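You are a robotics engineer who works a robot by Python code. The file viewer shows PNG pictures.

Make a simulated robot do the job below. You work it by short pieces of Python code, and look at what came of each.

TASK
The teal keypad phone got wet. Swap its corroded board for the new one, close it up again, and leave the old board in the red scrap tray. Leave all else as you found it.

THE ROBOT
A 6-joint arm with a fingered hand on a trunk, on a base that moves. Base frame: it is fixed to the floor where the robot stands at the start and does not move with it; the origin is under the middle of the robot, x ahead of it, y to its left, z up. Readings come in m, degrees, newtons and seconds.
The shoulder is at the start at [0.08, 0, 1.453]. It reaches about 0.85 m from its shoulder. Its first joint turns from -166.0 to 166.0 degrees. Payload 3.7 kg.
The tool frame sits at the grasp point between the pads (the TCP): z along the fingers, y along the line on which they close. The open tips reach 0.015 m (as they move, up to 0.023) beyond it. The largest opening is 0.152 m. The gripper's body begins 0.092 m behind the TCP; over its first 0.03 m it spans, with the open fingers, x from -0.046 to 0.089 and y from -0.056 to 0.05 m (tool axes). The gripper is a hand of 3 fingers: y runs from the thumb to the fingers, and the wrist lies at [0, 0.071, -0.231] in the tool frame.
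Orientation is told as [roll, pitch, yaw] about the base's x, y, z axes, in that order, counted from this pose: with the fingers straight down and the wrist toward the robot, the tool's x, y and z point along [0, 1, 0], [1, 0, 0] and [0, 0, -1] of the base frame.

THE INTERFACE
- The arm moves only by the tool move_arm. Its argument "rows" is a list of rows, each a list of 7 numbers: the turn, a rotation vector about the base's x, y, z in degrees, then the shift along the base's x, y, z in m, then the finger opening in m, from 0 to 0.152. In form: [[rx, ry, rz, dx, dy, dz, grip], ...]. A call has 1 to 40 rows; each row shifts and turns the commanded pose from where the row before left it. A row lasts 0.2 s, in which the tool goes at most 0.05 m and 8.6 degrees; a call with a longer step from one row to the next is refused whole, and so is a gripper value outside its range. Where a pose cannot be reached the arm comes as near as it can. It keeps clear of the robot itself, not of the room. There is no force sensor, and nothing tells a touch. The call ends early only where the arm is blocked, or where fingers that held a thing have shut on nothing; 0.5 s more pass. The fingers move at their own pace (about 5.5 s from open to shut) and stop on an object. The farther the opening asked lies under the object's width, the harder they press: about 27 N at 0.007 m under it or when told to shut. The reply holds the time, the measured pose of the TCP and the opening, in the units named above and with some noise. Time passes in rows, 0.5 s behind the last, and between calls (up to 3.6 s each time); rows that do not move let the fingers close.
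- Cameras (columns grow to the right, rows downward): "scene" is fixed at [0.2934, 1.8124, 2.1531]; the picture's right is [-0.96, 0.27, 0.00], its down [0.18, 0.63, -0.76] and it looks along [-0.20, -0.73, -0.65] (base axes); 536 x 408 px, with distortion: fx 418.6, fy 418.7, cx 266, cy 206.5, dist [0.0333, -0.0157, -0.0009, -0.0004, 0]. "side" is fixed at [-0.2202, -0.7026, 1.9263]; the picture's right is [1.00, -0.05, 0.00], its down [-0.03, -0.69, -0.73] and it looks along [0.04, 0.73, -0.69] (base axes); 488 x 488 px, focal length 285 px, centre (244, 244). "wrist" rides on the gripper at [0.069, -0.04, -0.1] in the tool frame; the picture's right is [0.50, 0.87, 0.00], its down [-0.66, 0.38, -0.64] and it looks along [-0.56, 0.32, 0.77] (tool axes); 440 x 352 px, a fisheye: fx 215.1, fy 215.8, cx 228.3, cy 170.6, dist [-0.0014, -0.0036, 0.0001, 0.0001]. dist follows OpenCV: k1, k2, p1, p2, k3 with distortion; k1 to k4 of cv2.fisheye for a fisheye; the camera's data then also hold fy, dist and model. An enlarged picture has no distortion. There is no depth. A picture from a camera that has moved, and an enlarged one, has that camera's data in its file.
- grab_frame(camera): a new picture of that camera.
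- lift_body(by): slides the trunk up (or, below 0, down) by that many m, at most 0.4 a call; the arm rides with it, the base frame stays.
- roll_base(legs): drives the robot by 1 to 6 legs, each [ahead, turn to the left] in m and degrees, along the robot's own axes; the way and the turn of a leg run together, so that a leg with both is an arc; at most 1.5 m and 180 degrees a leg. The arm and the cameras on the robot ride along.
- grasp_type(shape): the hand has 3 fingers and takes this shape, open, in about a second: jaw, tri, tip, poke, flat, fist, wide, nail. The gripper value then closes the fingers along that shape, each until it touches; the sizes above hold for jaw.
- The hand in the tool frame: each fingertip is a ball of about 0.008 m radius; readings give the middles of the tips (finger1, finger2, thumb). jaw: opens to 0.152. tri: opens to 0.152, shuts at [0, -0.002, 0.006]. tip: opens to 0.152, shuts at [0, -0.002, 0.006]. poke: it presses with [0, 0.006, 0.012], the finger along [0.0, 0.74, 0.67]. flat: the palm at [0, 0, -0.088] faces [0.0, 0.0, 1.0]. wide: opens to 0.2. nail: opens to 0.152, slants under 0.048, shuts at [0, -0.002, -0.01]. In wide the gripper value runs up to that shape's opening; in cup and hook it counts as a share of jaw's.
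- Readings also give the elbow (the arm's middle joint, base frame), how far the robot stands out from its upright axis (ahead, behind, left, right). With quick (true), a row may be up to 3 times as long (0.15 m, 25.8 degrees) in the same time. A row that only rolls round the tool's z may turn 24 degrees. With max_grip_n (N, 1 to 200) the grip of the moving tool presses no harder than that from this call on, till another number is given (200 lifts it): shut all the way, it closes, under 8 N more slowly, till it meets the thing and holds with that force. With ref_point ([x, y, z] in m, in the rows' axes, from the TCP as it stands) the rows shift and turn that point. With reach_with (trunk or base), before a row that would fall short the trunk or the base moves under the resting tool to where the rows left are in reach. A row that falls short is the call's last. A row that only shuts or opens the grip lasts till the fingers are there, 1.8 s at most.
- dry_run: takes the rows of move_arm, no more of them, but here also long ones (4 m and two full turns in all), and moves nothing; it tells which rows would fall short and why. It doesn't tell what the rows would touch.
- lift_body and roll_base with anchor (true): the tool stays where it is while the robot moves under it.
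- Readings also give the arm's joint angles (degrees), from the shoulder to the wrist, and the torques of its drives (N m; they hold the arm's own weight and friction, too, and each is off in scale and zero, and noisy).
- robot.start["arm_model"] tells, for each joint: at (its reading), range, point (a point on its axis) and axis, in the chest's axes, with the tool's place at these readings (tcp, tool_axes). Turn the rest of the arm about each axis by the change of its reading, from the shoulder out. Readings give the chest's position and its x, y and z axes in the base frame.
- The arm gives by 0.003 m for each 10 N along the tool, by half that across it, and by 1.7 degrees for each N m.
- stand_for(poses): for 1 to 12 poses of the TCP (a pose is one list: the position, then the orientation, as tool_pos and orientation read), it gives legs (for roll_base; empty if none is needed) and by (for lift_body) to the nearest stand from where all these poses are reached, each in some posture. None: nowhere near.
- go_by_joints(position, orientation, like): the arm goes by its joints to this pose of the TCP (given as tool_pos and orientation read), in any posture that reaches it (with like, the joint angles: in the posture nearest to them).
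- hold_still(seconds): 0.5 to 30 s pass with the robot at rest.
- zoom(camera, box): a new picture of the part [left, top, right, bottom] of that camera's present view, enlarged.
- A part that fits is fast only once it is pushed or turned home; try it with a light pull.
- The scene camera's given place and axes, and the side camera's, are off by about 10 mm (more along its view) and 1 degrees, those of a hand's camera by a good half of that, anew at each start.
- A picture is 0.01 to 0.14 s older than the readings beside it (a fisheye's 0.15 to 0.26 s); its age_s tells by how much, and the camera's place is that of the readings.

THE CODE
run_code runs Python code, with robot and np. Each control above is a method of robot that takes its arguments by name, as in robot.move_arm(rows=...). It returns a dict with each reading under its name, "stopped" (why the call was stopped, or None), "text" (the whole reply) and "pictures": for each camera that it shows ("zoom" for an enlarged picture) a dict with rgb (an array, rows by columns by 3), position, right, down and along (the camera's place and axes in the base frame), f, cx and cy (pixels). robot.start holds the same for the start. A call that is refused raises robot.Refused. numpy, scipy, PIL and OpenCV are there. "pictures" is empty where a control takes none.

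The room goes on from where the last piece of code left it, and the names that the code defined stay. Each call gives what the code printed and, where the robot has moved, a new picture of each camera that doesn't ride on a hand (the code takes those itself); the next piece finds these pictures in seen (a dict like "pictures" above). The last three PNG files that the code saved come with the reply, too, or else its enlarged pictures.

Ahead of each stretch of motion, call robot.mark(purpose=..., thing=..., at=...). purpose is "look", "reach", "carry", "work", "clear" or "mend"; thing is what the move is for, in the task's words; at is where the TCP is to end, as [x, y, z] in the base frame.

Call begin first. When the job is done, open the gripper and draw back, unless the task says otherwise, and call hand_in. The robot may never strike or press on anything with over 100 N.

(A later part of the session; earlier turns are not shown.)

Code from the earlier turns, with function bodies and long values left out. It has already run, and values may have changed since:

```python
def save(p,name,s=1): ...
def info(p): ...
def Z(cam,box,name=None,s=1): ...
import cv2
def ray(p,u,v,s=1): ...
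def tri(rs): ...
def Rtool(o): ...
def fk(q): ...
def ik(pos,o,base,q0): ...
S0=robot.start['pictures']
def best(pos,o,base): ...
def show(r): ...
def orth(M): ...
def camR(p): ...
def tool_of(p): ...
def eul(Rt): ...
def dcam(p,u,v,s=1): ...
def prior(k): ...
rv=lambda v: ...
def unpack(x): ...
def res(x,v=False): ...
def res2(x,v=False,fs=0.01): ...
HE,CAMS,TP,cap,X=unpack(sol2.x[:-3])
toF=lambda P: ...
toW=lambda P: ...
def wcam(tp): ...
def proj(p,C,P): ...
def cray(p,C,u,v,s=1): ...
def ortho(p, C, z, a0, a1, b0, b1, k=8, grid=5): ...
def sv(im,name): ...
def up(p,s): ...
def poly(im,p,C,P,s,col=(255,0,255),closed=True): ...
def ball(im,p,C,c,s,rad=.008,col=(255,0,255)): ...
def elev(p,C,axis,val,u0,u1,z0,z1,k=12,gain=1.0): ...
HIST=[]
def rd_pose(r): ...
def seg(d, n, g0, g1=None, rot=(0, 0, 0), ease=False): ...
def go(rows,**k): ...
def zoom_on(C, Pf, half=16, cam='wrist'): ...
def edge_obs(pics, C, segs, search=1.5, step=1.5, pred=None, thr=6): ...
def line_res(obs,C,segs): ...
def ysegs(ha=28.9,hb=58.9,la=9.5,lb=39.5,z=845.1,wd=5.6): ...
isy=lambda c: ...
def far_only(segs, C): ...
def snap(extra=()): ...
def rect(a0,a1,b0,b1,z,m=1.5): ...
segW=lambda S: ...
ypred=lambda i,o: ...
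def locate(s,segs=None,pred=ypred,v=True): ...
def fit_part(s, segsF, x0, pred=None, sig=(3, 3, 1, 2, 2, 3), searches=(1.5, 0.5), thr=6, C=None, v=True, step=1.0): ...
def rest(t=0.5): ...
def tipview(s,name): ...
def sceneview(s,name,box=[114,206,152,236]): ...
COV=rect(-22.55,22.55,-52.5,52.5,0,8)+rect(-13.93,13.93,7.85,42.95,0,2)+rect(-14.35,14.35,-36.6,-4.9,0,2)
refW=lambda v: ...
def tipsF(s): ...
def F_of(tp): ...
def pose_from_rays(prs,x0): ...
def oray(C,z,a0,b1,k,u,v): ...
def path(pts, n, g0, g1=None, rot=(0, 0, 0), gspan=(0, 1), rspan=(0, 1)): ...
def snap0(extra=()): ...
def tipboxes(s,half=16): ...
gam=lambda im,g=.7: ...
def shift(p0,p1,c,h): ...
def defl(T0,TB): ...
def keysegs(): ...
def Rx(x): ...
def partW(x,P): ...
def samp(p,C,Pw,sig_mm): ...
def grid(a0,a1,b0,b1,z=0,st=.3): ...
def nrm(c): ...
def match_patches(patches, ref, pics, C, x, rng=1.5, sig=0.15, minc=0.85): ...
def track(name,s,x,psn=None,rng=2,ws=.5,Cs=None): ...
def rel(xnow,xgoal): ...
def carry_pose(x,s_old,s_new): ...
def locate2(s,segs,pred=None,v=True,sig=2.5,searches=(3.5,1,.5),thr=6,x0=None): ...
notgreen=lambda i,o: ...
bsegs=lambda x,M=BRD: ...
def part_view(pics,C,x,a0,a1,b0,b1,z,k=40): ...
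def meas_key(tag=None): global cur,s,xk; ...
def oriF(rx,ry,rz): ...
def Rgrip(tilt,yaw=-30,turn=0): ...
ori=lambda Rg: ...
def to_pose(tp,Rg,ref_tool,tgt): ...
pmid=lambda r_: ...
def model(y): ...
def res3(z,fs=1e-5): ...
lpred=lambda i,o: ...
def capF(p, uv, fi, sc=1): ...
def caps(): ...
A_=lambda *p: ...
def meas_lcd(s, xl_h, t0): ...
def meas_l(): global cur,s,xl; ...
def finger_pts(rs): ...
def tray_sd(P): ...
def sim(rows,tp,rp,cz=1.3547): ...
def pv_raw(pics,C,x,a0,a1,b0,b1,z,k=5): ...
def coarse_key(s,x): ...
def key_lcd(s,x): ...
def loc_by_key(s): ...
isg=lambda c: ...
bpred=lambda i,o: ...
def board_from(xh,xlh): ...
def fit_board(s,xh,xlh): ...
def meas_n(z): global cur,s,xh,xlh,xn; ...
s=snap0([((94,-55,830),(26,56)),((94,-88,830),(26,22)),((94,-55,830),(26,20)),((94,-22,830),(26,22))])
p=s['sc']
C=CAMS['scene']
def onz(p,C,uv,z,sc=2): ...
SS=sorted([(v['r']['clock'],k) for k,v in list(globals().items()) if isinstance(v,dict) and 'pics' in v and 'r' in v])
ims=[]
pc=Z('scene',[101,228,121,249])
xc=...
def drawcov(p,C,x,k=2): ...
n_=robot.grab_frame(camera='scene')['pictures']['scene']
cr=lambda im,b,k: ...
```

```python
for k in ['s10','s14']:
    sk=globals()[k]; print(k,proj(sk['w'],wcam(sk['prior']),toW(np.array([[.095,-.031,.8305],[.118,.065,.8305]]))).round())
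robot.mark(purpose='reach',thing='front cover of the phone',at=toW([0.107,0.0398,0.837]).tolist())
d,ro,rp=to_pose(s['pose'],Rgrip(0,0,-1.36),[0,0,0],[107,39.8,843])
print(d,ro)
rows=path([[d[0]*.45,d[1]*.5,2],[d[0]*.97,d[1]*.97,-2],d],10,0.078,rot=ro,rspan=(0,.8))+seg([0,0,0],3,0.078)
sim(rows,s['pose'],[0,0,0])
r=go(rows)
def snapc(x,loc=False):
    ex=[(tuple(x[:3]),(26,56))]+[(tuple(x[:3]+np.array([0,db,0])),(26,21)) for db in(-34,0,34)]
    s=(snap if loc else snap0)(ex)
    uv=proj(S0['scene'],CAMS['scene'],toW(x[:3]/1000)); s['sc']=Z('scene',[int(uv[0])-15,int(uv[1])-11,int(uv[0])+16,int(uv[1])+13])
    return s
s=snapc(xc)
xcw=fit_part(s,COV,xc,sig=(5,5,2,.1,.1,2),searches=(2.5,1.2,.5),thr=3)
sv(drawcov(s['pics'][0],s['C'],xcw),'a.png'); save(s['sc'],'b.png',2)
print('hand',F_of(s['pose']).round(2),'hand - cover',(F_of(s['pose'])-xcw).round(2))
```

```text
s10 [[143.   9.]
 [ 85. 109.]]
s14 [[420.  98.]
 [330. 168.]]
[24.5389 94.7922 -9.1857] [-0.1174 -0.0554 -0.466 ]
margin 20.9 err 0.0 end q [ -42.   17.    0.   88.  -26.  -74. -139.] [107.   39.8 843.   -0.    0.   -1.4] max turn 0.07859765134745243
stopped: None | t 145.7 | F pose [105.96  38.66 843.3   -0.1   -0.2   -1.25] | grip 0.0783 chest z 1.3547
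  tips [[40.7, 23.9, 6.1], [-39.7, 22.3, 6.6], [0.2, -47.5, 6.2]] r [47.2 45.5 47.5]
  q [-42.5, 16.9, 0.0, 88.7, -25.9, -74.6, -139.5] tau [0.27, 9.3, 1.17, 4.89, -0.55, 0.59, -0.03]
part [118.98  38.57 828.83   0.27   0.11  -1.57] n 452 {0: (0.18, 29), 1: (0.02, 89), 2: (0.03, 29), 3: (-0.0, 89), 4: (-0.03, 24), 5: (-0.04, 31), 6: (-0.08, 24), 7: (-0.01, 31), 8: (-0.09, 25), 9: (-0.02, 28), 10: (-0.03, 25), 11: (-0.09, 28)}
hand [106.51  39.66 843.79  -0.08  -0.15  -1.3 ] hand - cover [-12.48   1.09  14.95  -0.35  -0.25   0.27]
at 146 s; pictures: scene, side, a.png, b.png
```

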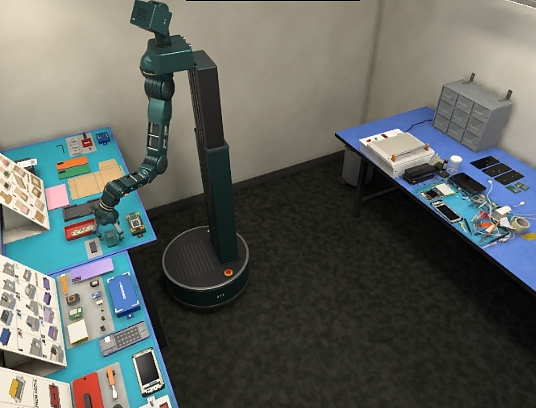

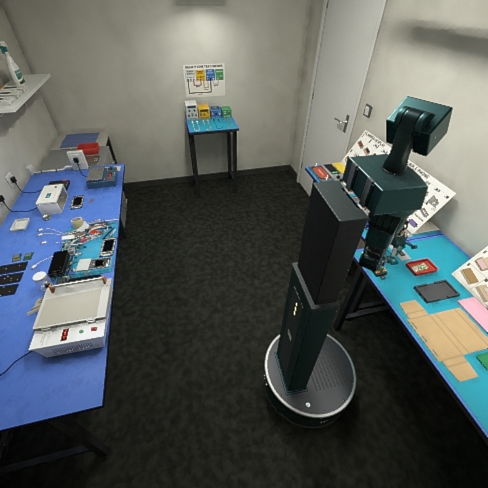

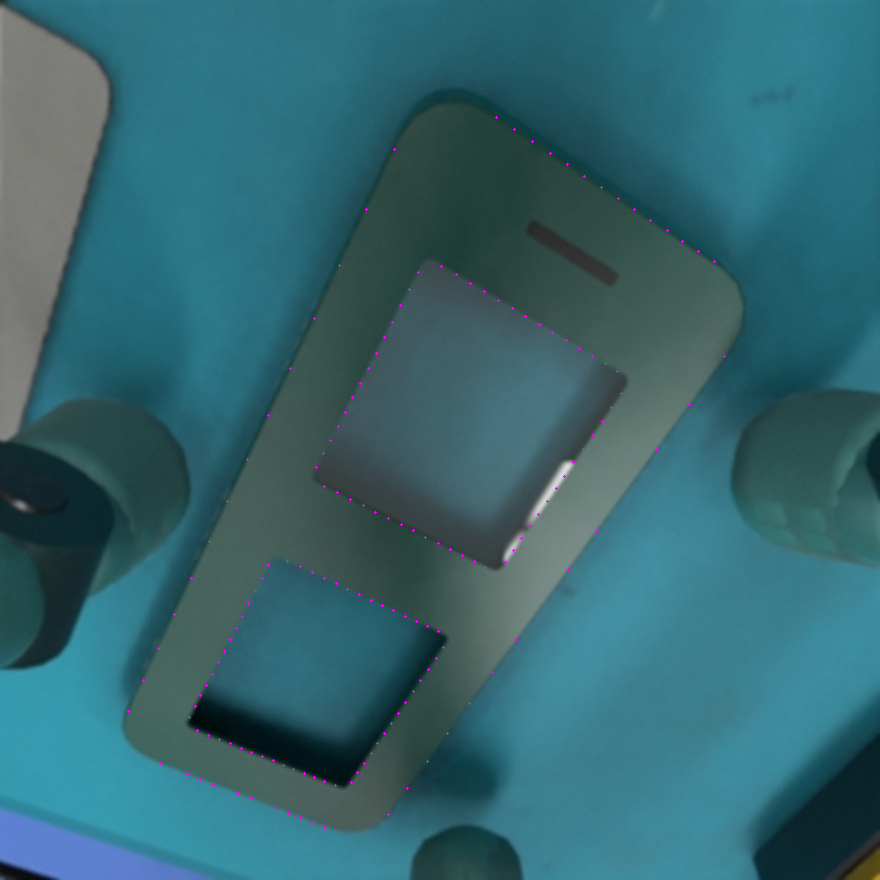

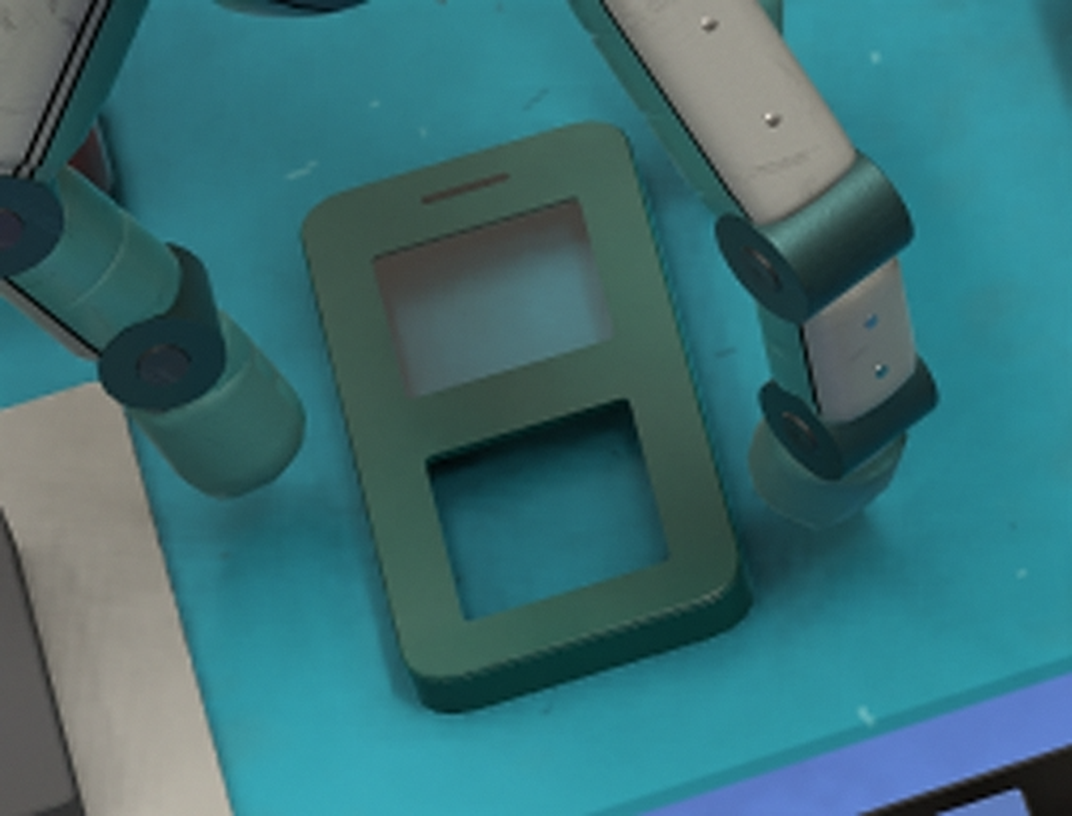

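```python
for k,g in [('s8',[95,-56,830.5,0,0,-1]),('s7',[95,-56,835,0,0,-1]),('s5',[0,0,854.8,0,0,0])]:
    sk=globals()[k]; C_=sk.get('C',wcam(sk['prior'])); po=sk.get('pose',sk['prior'])
    x=fit_part(dict(pics=[sk['w']]+sk['pics'],C=C_),COV,g,sig=(5,5,3,1,1,2),searches=(2.5,1.2,.5),thr=3)
    print(k,'hand-cover',(F_of(po)-x).round(2),sk['r']['joint torques'],np.array(sk['r']['fingertips'])*1000)
for i in range(1,15): print(i,HIST[i][1]['joint torques'])
```

```text
part [ 95.67 -55.35 829.79  -1.    -1.94  -1.55] n 416 {0: (-0.32, 29), 1: (0.07, 72), 2: (-0.08, 26), 3: (0.04, 86), 4: (-0.03, 24), 5: (0.04, 31), 6: (0.01, 24), 7: (0.17, 30), 8: (0.36, 23), 9: (0.13, 28), 10: (-0.15, 15), 11: (0.03, 28)}
s8 hand-cover [-15.83   0.82   5.89  -0.04   0.15   0.15] [0.01, 6.06, 1.16, 4.21, 0.01, 0.45, -0.01] [[ 42.   23.6   5.5]
 [-40.9  24.3   4.6]
 [  0.1 -49.1   5.6]]
part [ 97.29 -56.27 837.15   0.04  -3.76   0.04] n 435 {0: (0.01, 29), 1: (0.08, 82), 2: (0.02, 29), 3: (-0.03, 81), 4: (-0.01, 24), 5: (0.01, 31), 6: (-0.05, 24), 7: (0.06, 31), 8: (-0.01, 25), 9: (0.04, 26), 10: (-0.01, 25), 11: (-0.01, 28)}
s7 hand-cover [-17.03   1.37   3.72  -1.28   1.89  -1.35] [0.19, 6.73, 1.07, 4.78, -0.52, 0.68, -0.01] [[ 19.5  11.1   1.9]
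 [-20.8  12.7   1.9]
 [ -0.2 -44.2   6.8]]
part [  0.04  -0.09 854.8    0.19   0.62  -0.11] n 442 {0: (-0.02, 29), 1: (0.04, 87), 2: (-0.17, 29), 3: (-0.06, 81), 4: (0.0, 24), 5: (0.01, 31), 6: (0.05, 24), 7: (0.04, 31), 8: (0.05, 25), 9: (-0.02, 28), 10: (-0.04, 25), 11: (0.06, 28)}
s5 hand-cover [-13.11  -0.58   2.27  -0.19  -0.82  -0.25] [0.72, 3.74, 1.17, 3.25, -0.56, 0.27, -0.06] [[ 28.1  16.2   5.1]
 [-28.5  15.2   5. ]
 [  0.1 -41.9   6.8]]
1 [1.18, 5.44, 1.21, 4.26, -1.24, 1.14, -0.02]
2 [0.31, 4.28, 1.12, 3.85, -0.54, 0.64, 0.03]
3 [0.81, 3.32, 1.17, 2.94, -0.52, 0.31, -0.01]
4 [0.72, 3.74, 1.17, 3.25, -0.56, 0.27, -0.06]
5 [0.53, 5.78, 1.11, 4.91, -0.45, 0.44, -0.07]
6 [0.27, 5.41, 1.09, 4.48, -0.57, 0.61, 0.03]
7 [0.13, 5.41, 1.16, 4.78, -0.43, 0.5, 0.01]
8 [1.52, 7.07, 1.08, 4.7, -1.44, 1.47, -0.06]
9 [0.0, 4.46, 1.08, 4.37, -0.67, 0.71, 0.05]
10 [0.11, 5.27, 1.19, 4.58, -0.82, 0.58, -0.03]
11 [0.27, 5.6, 1.24, 4.42, -0.57, 0.6, -0.04]
12 [0.19, 6.73, 1.07, 4.78, -0.52, 0.68, -0.01]
13 [0.16, 5.18, 1.25, 3.61, -0.28, 0.31, -0.01]
14 [0.01, 6.06, 1.16, 4.21, 0.01, 0.45, -0.01]
at 146 s; pictures: none, as the robot has not moved
```

```python
rows=seg([1.5,-0.9,-9.0],5,0.078,0.074,ease=True)+seg([0,0,0],3,0.074)
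r=go(rows)
s=snapc(xc)
xcw=fit_part(s,COV,xc,sig=(5,5,2,.1,.1,2),searches=(2.5,1.2,.5),thr=3)
sv(drawcov(s['pics'][0],s['C'],xcw),'a.png'); save(s['sc'],'b.png',2)
print('hand',F_of(s['pose']).round(2),'hand - cover',(F_of(s['pose'])-xcw).round(2))
```

```text
stopped: None | t 147.7 | F pose [108.82  39.23 836.1   -0.1   -0.1   -1.35] | grip 0.0737 chest z 1.3547
  tips [[39.2, 22.0, 6.3], [-39.0, 22.4, 6.5], [0.6, -45.2, 6.2]] r [45.  45.  45.2]
  q [-42.2, 17.1, 0.0, 86.7, -25.9, -72.9, -138.9] tau [0.42, 8.25, 1.23, 3.88, -0.4, 0.48, -0.06]
part [119.25  39.28 828.54   0.23   0.14  -1.59] n 452 {0: (0.18, 29), 1: (0.02, 89), 2: (0.04, 29), 3: (0.02, 89), 4: (-0.01, 24), 5: (-0.03, 31), 6: (-0.08, 24), 7: (-0.01, 31), 8: (-0.06, 25), 9: (-0.03, 28), 10: (-0.03, 25), 11: (-0.05, 28)}
hand [108.57  40.07 835.66  -0.06  -0.03  -1.38] hand - cover [-10.68   0.79   7.12  -0.29  -0.17   0.22]
at 148 s; pictures: scene, side, a.png, b.png
```

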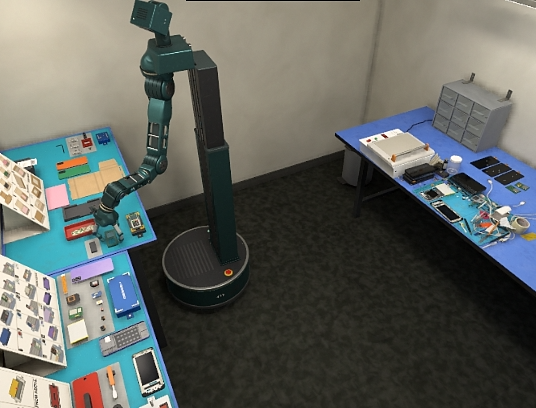

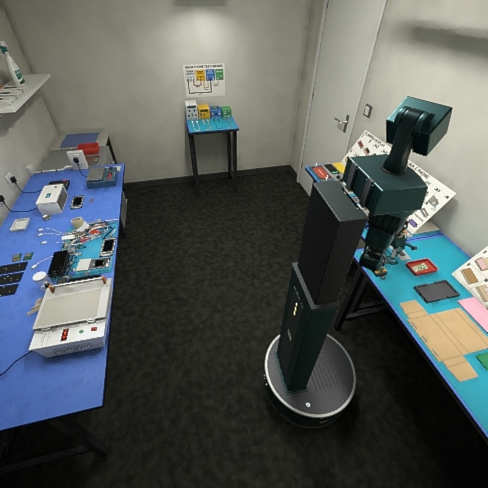

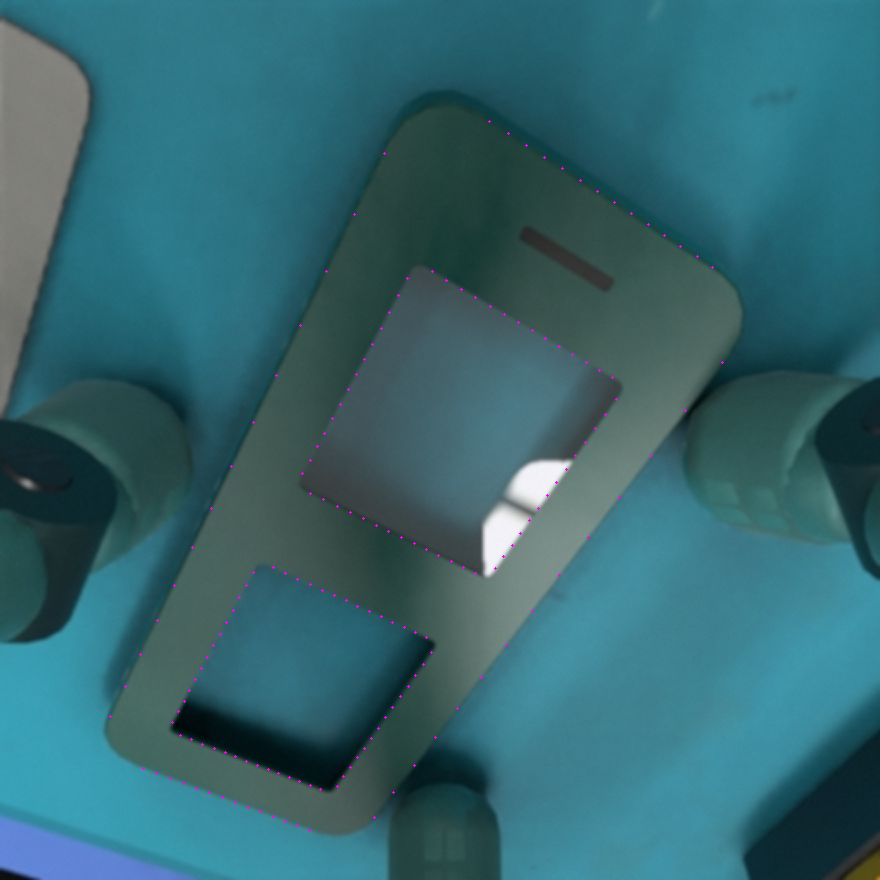

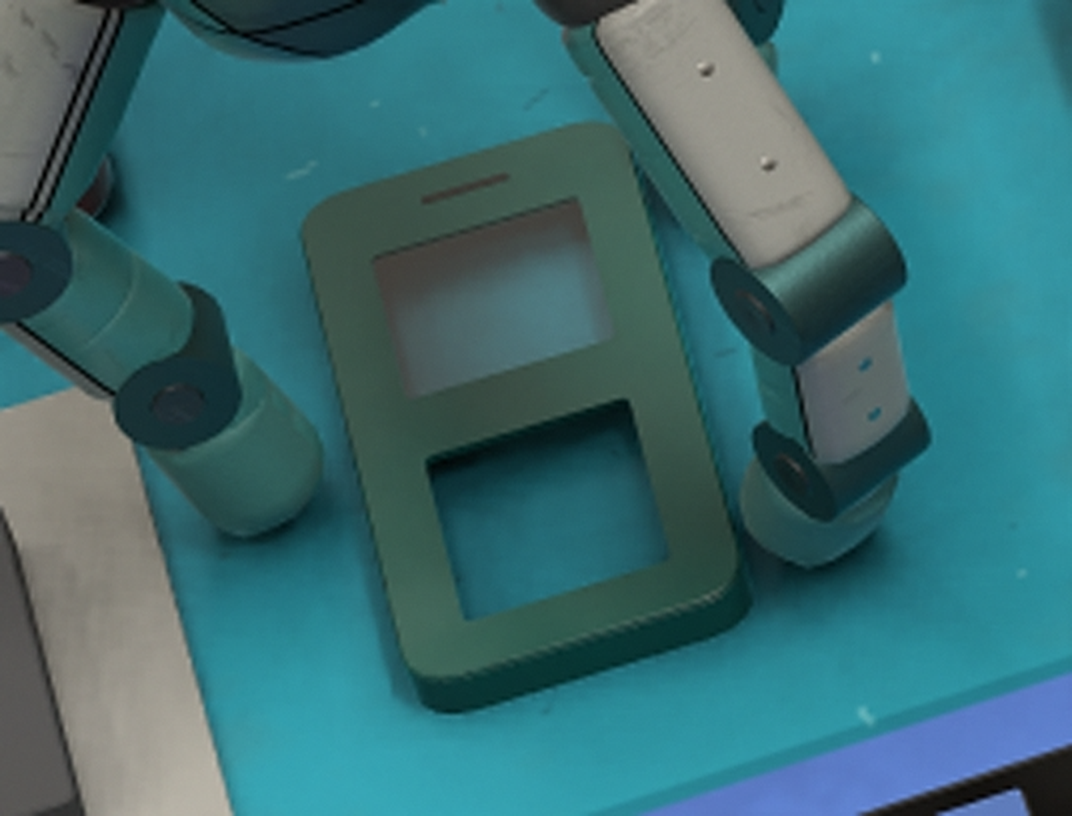

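```python
r=go(seg([0,0,0],4,0.05),max_grip_n=6)
s=snapc(xc)
xcw=fit_part(s,COV,xcw,sig=(5,5,2,1,1,2),searches=(3,1.2,.5),thr=3)
sv(drawcov(s['pics'][0],s['C'],xcw),'a.png'); save(s['sc'],'b.png',2)
print('hand',F_of(s['pose']).round(2),'hand - cover',(F_of(s['pose'])-xcw).round(2))
```

```text
stopped: None | t 149.5 | F pose [108.73  40.37 837.1   -0.01  -0.3   -1.25] | grip 0.059 chest z 1.3538
  tips [[28.9, 16.6, 4.2], [-30.0, 16.4, 4.5], [-0.2, -39.2, 6.1]] r [33.3 34.2 39.2]
  q [-42.3, 17.0, 0.0, 87.0, -26.0, -72.9, -138.9] tau [0.48, 7.96, 1.08, 3.28, -0.54, 0.51, 0.01]
part [119.41  39.88 828.64   0.37   0.48  -1.14] n 436 {0: (0.19, 29), 1: (0.01, 81), 2: (0.04, 29), 3: (0.02, 81), 4: (-0.01, 24), 5: (-0.02, 31), 6: (-0.07, 24), 7: (-0.02, 31), 8: (-0.03, 25), 9: (-0.02, 28), 10: (-0.01, 25), 11: (-0.03, 28)}
hand [107.99  40.59 836.82   0.    -0.28  -1.25] hand - cover [-11.41   0.71   8.18  -0.37  -0.77  -0.11]
at 150 s; pictures: scene, side, a.png, b.png
```

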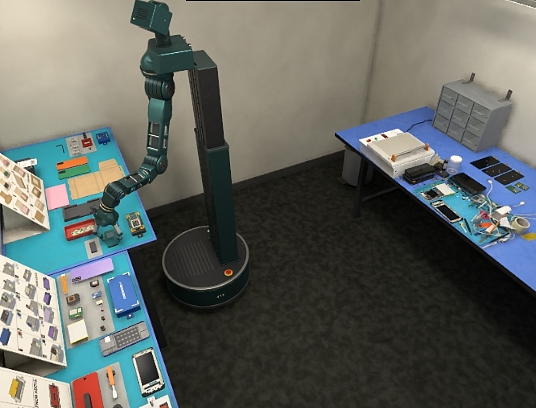

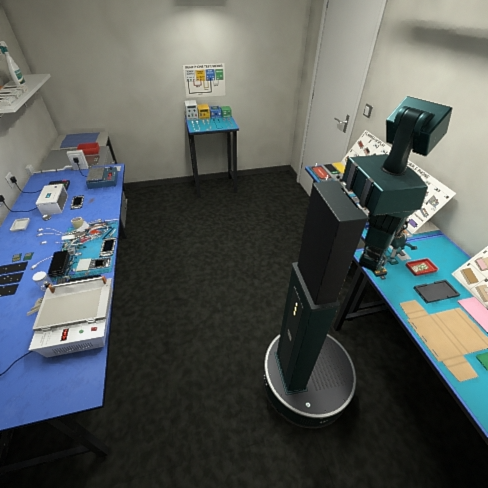

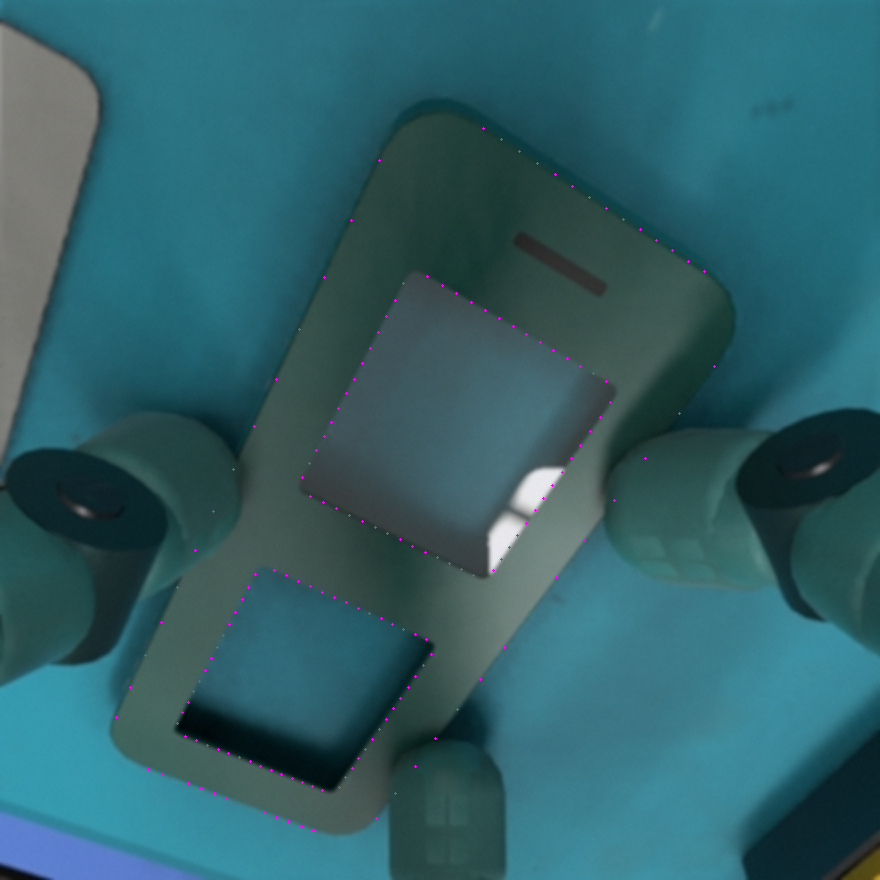

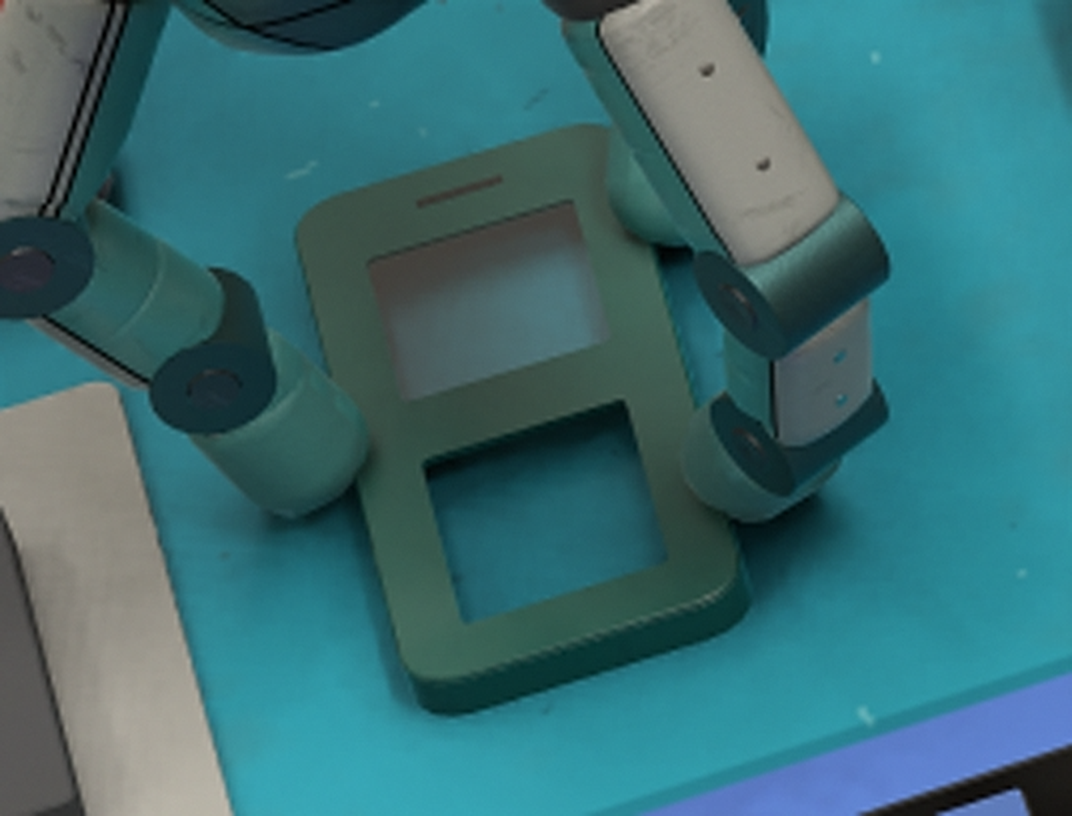

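```python
robot.mark(purpose='carry',thing='front cover of the phone',at=toW([-0.0114,0.0007,0.863]).tolist())
so=s
r=go(seg([0,0,8],5,0.05,ease=True)+seg([0,0,0],3,0.05),max_grip_n=4)
s=snapc(xc+np.array([0,0,5,0,0,0]))
xcw=fit_part(s,COV,carry_pose(xcw,so,s),sig=(5,5,3,3,3,2),searches=(3,1.2,.5),thr=3)
sv(drawcov(s['pics'][0],s['C'],xcw),'a.png'); save(s['sc'],'b.png',2)
print('hand',F_of(s['pose']).round(2),'hand - cover',(F_of(s['pose'])-xcw).round(2))
```

```text
stopped: None | t 151.6 | F pose [109.16  38.35 840.1   -0.1   -0.2   -1.25] | grip 0.0509 chest z 1.3542
  tips [[27.3, 15.2, 5.4], [-27.6, 15.8, 4.6], [0.2, -32.1, 5.5]] r [31.2 31.8 32.1]
  q [-42.3, 17.1, 0.0, 87.8, -25.9, -73.8, -139.4] tau [0.2, 10.03, 1.17, 4.27, -0.45, 0.56, -0.01]
part [122.01  37.62 828.96   0.13   1.88  -1.19] n 419 {0: (0.26, 29), 1: (-0.24, 58), 2: (0.03, 29), 3: (0.04, 88), 4: (-0.05, 24), 5: (0.04, 30), 6: (-0.08, 24), 7: (-0.0, 31), 8: (-0.04, 25), 9: (0.01, 28), 10: (0.32, 25), 11: (-0.04, 28)}
hand [109.02  38.62 840.25  -0.09  -0.18  -1.3 ] hand - cover [-12.99   1.    11.3   -0.22  -2.07  -0.11]
at 152 s; pictures: scene, side, a.png, b.png
```

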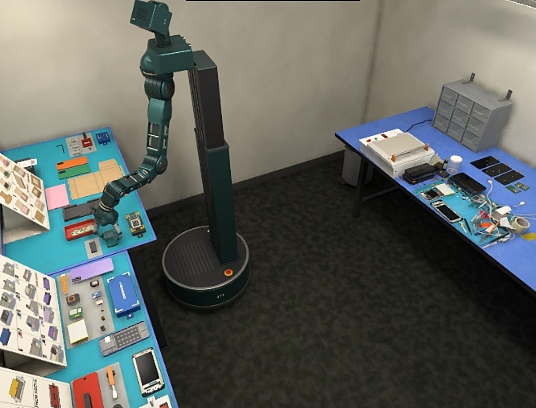

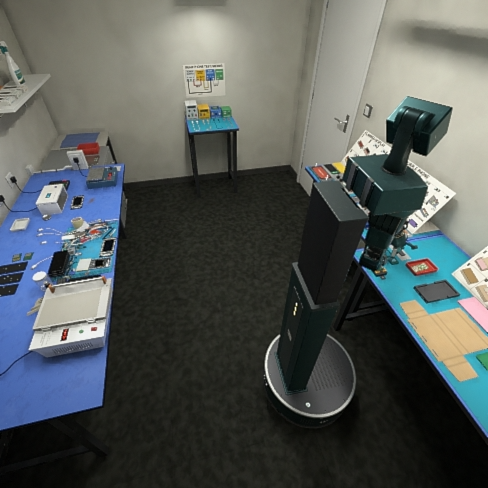

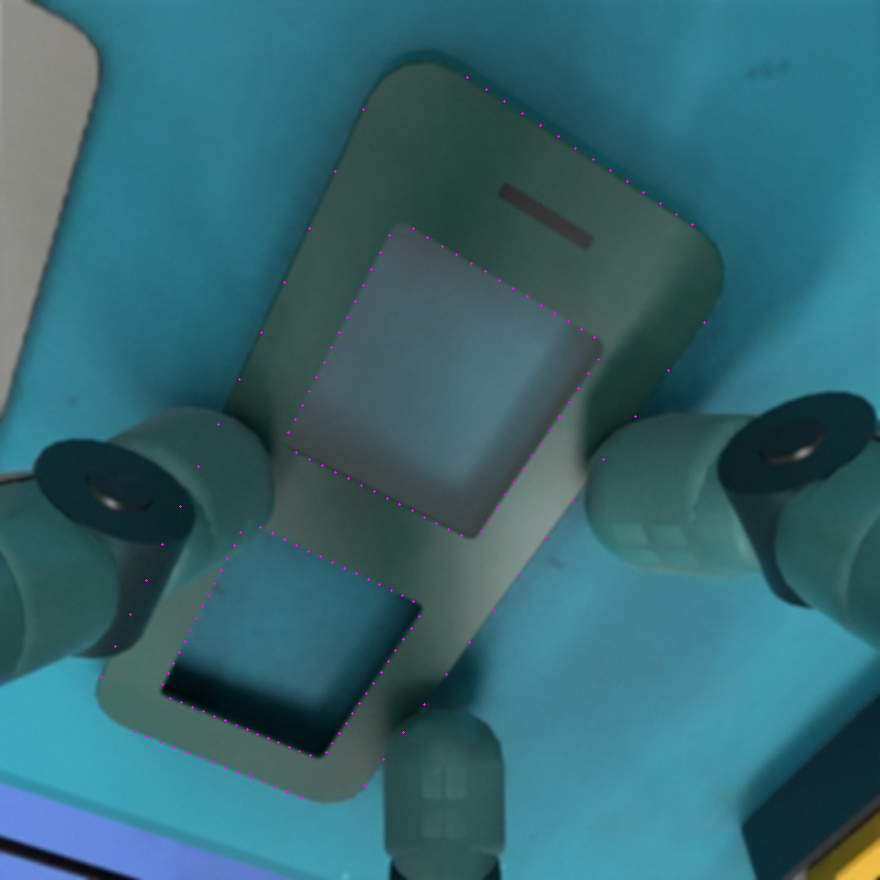

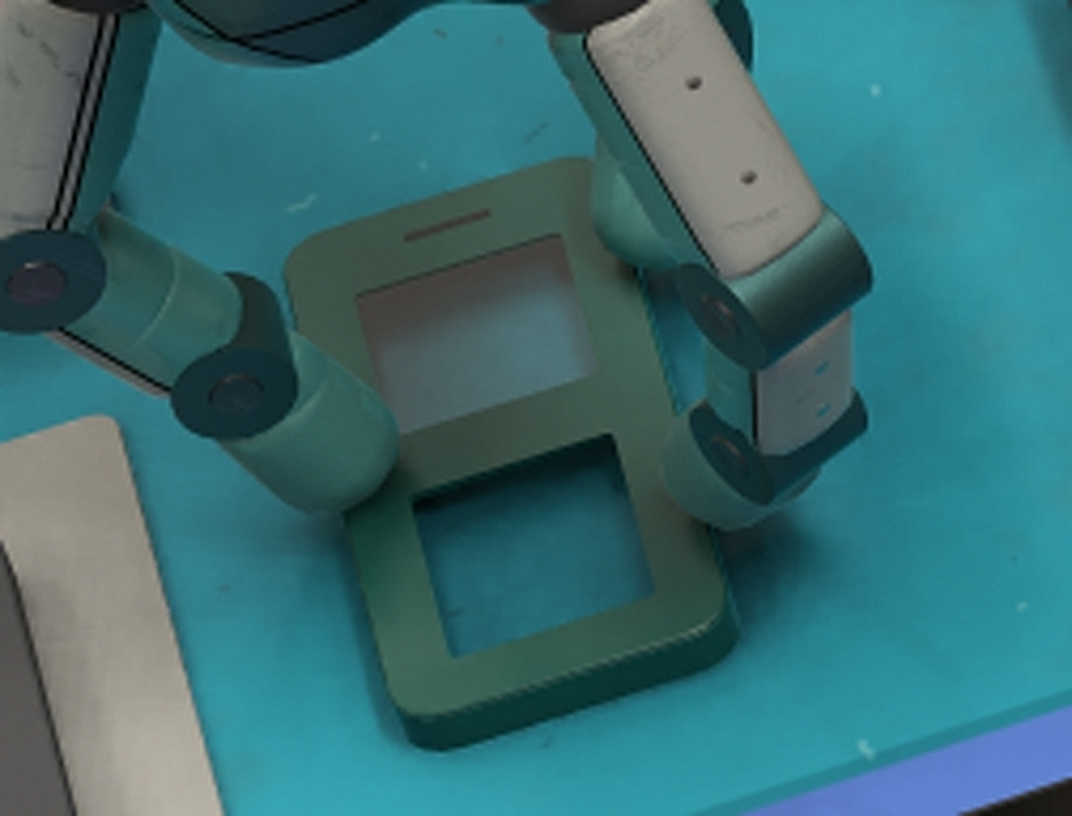

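```python
PMJ=np.array([15.3,-8.8,6.0])
tg=np.array([122,37.6+3,828.7+0.5+10])
d,ro,rp=to_pose(s['pose'],Rgrip(10.5,-30,-1.2),PMJ,tg)
print(d,ro,rp)
robot.mark(purpose='mend',thing='front cover of the phone',at=toW([0.122,0.057,0.838]).tolist())
rows=path([[0,0,6],[d[0]*.5,d[1]*.5,9],d],11,0.05,0.064,rot=ro,gspan=(.25,.7),rspan=(.25,1))+seg([0,0,0],3,0.064)
sim(rows,s['pose'],rp)
r=go(rows,ref_point=rp)
x0=np.array([122,37.6,828.7,0,0,-1.2]); s=snapc(x0)
xcw=fit_part(s,COV,x0,sig=(5,5,3,.3,.3,2),searches=(3,1.2,.5),thr=3)
sv(drawcov(s['pics'][0],s['C'],xcw),'a.png'); save(s['sc'],'b.png',2)
def relc():
    pm=toF(s['pose'][0]+s['pose'][1]@PMJ/1000)*1000
    print('hand',F_of(s['pose']).round(2),'pinch in cover',((pm-xcw[:3])@Rx(xcw)).round(2),'tips in cover',((tipsF(s)-xcw[:3])@Rx(xcw)).round(1).tolist())
relc()
```

```text
[ 4.5106 17.4865  4.8971] [ 10.4474   2.6792 -29.8012] [0.011236576700875904, -0.013633405033537027, -0.005949757241842735]
margin 31.3 err 0.0 end q [ -41.   22.    0.   83.  -29.  -84. -110.] [122.4  56.9 848.3  10.5  -0.2 -31.2] max turn 5.036293354823062
stopped: None | t 154.5 | F pose [122.74  57.13 848.7   10.54  -0.52 -31.21] | grip 0.0641 chest z 1.3542
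  tips [[34.9, 18.7, 5.9], [-34.0, 20.5, 5.4], [0.6, -40.0, 5.9]] r [39.6 39.7 40. ]
  q [-41.3, 21.5, 0.0, 83.4, -29.6, -84.1, -109.7] tau [0.22, 11.07, 1.13, 4.78, -0.57, 0.44, -0.04]
part [121.65  38.84 829.02   0.04   0.3   -5.3 ] n 452 {0: (0.19, 29), 1: (0.01, 89), 2: (0.03, 29), 3: (-0.14, 89), 4: (-0.06, 24), 5: (-0.01, 31), 6: (-0.1, 24), 7: (0.11, 31), 8: (-0.1, 25), 9: (0.0, 28), 10: (0.04, 25), 11: (-0.04, 28)}
hand [122.79  56.53 849.41  10.56  -0.49 -31.22] pinch in cover [ 0.59  1.52 11.26] tips in cover [[-32.7, -4.0, 10.4], [-4.2, 57.6, 22.3], [35.0, 1.1, 11.2]]
at 155 s; pictures: scene, side, a.png, b.png
```

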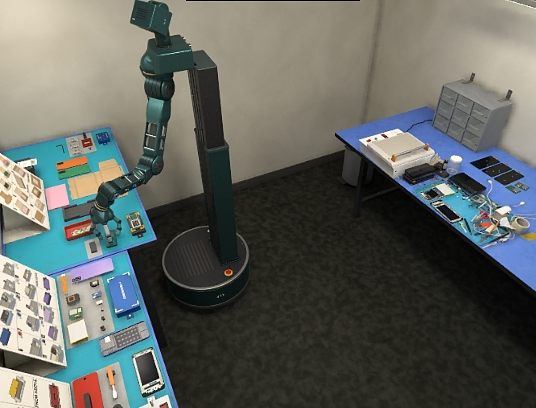

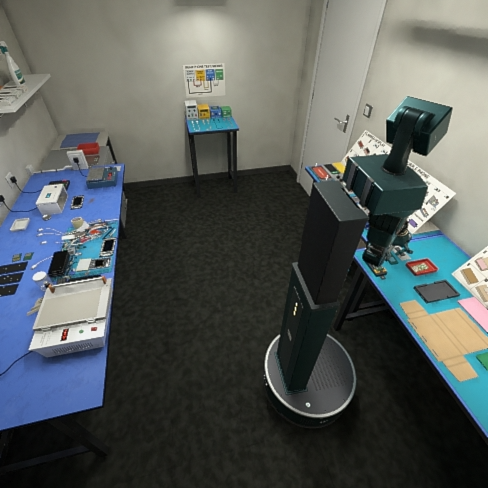

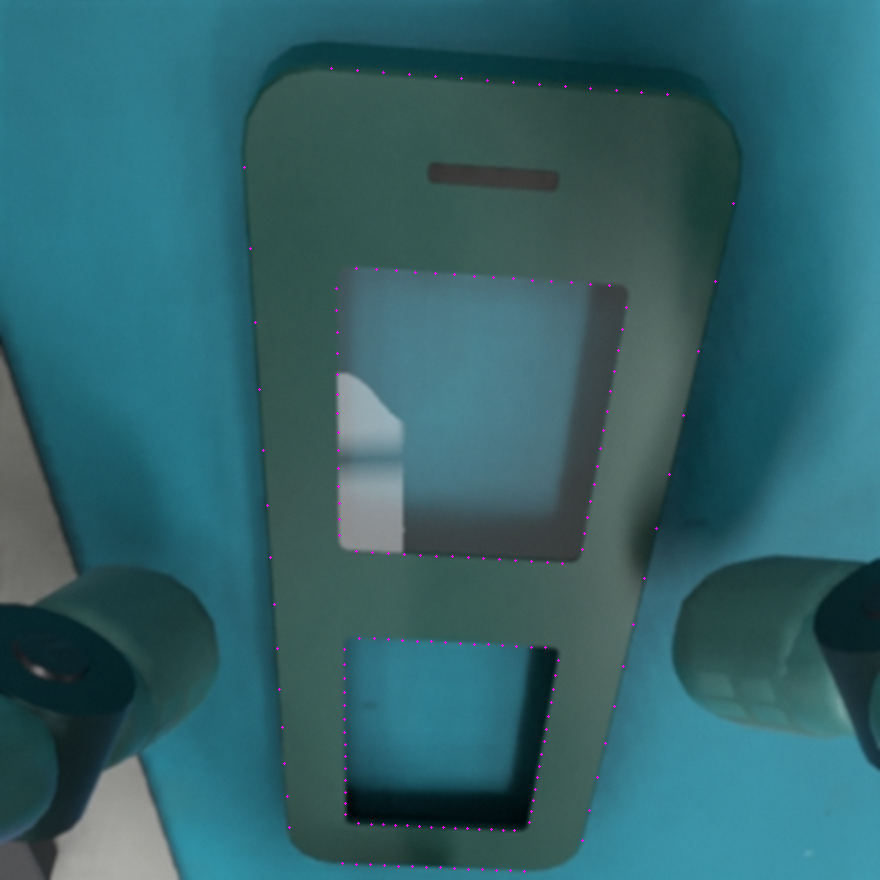

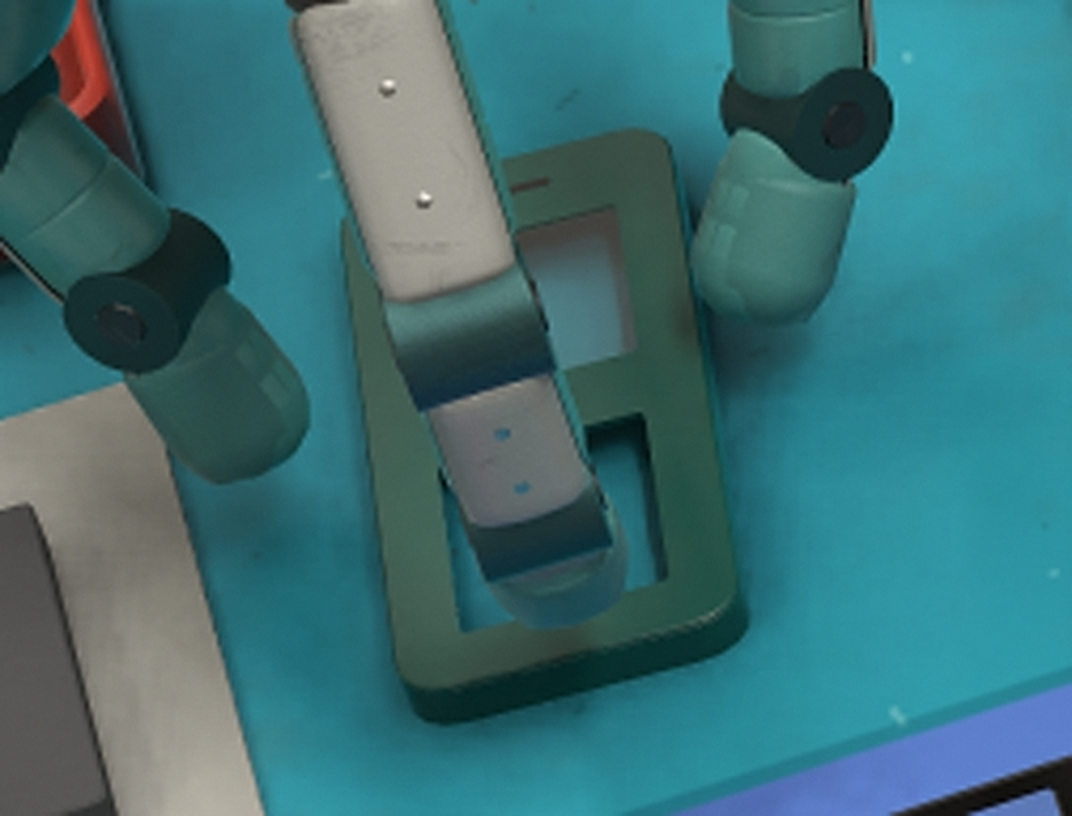

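```python
tg=toF(partW(xcw,[0,3,0.0]))*1000
d,ro,rp=to_pose(s['pose'],Rgrip(10.5,-30,xcw[5]),PMJ,tg); print(d,ro)
rows=path([[d[0],d[1],d[2]*.45],d],6,0.064,rot=ro,rspan=(0,.5))+seg([0,0,0],3,0.064)
r=go(rows,ref_point=rp)
s=snapc(xcw)
xcw=fit_part(s,COV,xcw,sig=(5,5,3,.3,.3,2),searches=(3,1.2,.5),thr=3)
sv(drawcov(s['pics'][0],s['C'],xcw),'a.png'); save(s['sc'],'b.png',2); relc()
```

```text
[ -0.5127   1.5364 -11.2589] [-0.0579  0.2641 -4.0097]
stopped: None | t 156.4 | F pose [122.9   59.04 839.4   10.16  -0.66 -35.19] | grip 0.0642 chest z 1.3542
  tips [[34.3, 20.0, 5.4], [-34.0, 20.5, 5.4], [0.6, -40.0, 5.9]] r [39.7 39.7 40. ]
  q [-41.9, 22.5, 0.0, 79.6, -31.1, -84.6, -104.8] tau [0.11, 9.72, 1.22, 3.71, -0.35, 0.27, 0.03]
part [122.03  40.01 829.41   0.08   0.19  -5.3 ] n 452 {0: (0.19, 29), 1: (-0.02, 89), 2: (0.03, 29), 3: (-0.02, 89), 4: (-0.08, 24), 5: (-0.0, 31), 6: (-0.07, 24), 7: (0.13, 31), 8: (-0.1, 25), 9: (0.04, 28), 10: (0.01, 25), 11: (-0.06, 28)}
hand [122.87  59.69 839.96  10.22  -0.64 -35.16] pinch in cover [-1.04  3.37  1.5 ] tips in cover [[-35.5, 1.2, 1.8], [-1.9, 59.7, 12.2], [33.4, 0.6, 1.0]]
at 156 s; pictures: scene, side, a.png, b.png
```

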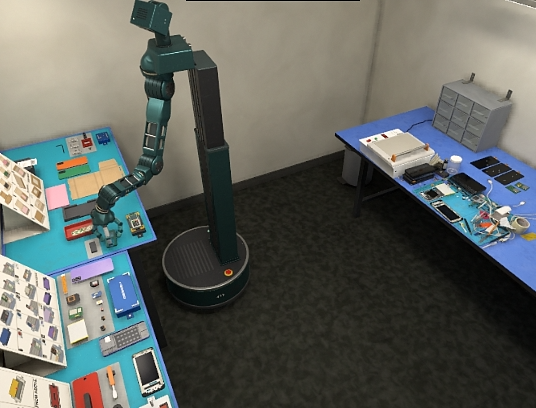

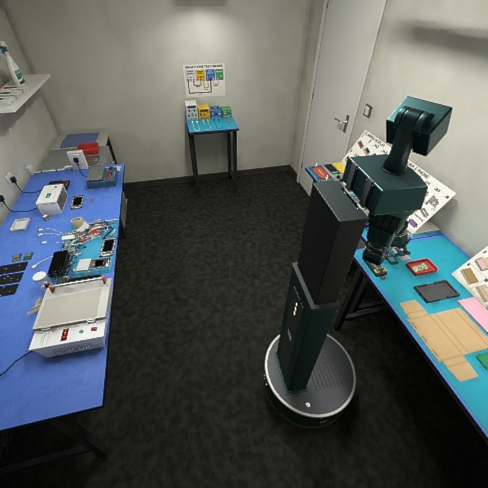

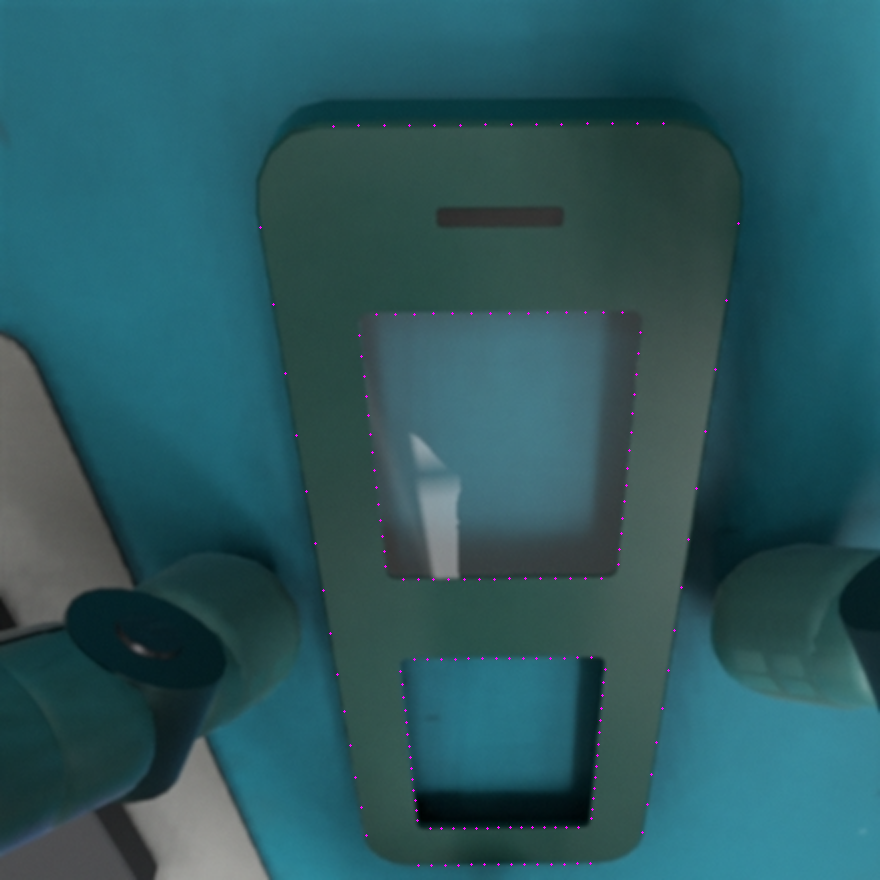

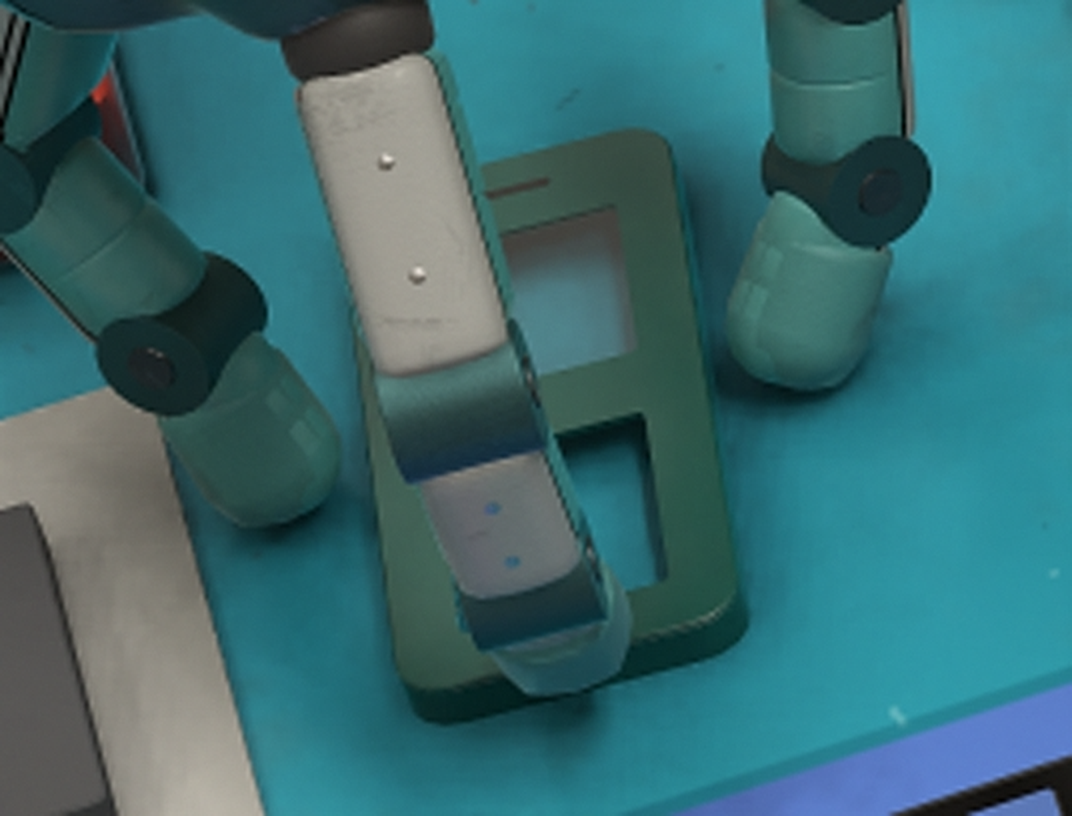

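```python
r=go(seg([0,0,0],4,0.046),max_grip_n=3.5)
s=snapc(xcw)
xcw=fit_part(s,COV,xcw,sig=(5,5,3,2,2,2),searches=(3,1.2,.5),thr=3)
sv(drawcov(s['pics'][0],s['C'],xcw),'a.png'); save(s['sc'],'b.png',2); relc()
```

```text
stopped: None | t 158.0 | F pose [123.41  59.04 838.9   10.24  -0.72 -35.19] | grip 0.0492 chest z 1.3542
  tips [[28.7, 16.2, 5.8], [-24.1, 14.0, 5.5], [-0.2, -32.8, 6.6]] r [33.  27.9 32.8]
  q [-41.9, 22.5, 0.0, 79.7, -31.2, -84.4, -104.8] tau [-0.16, 9.73, 1.16, 3.84, -0.15, 0.22, 0.01]
part [122.43  40.33 829.25   0.05   0.06  -5.69] n 436 {0: (0.26, 29), 1: (-0.13, 86), 2: (0.05, 17), 3: (-0.13, 89), 4: (-0.08, 24), 5: (0.02, 31), 6: (-0.09, 23), 7: (0.14, 31), 8: (-0.07, 25), 9: (0.04, 28), 10: (0.01, 25), 11: (-0.0, 28)}
hand [123.49  59.29 839.17  10.26  -0.75 -35.17] pinch in cover [-0.74  2.68  0.87] tips in cover [[-29.1, 3.3, 1.3], [-1.1, 47.4, 9.4], [27.8, 4.4, 0.5]]
at 158 s; pictures: scene, side, a.png, b.png
```

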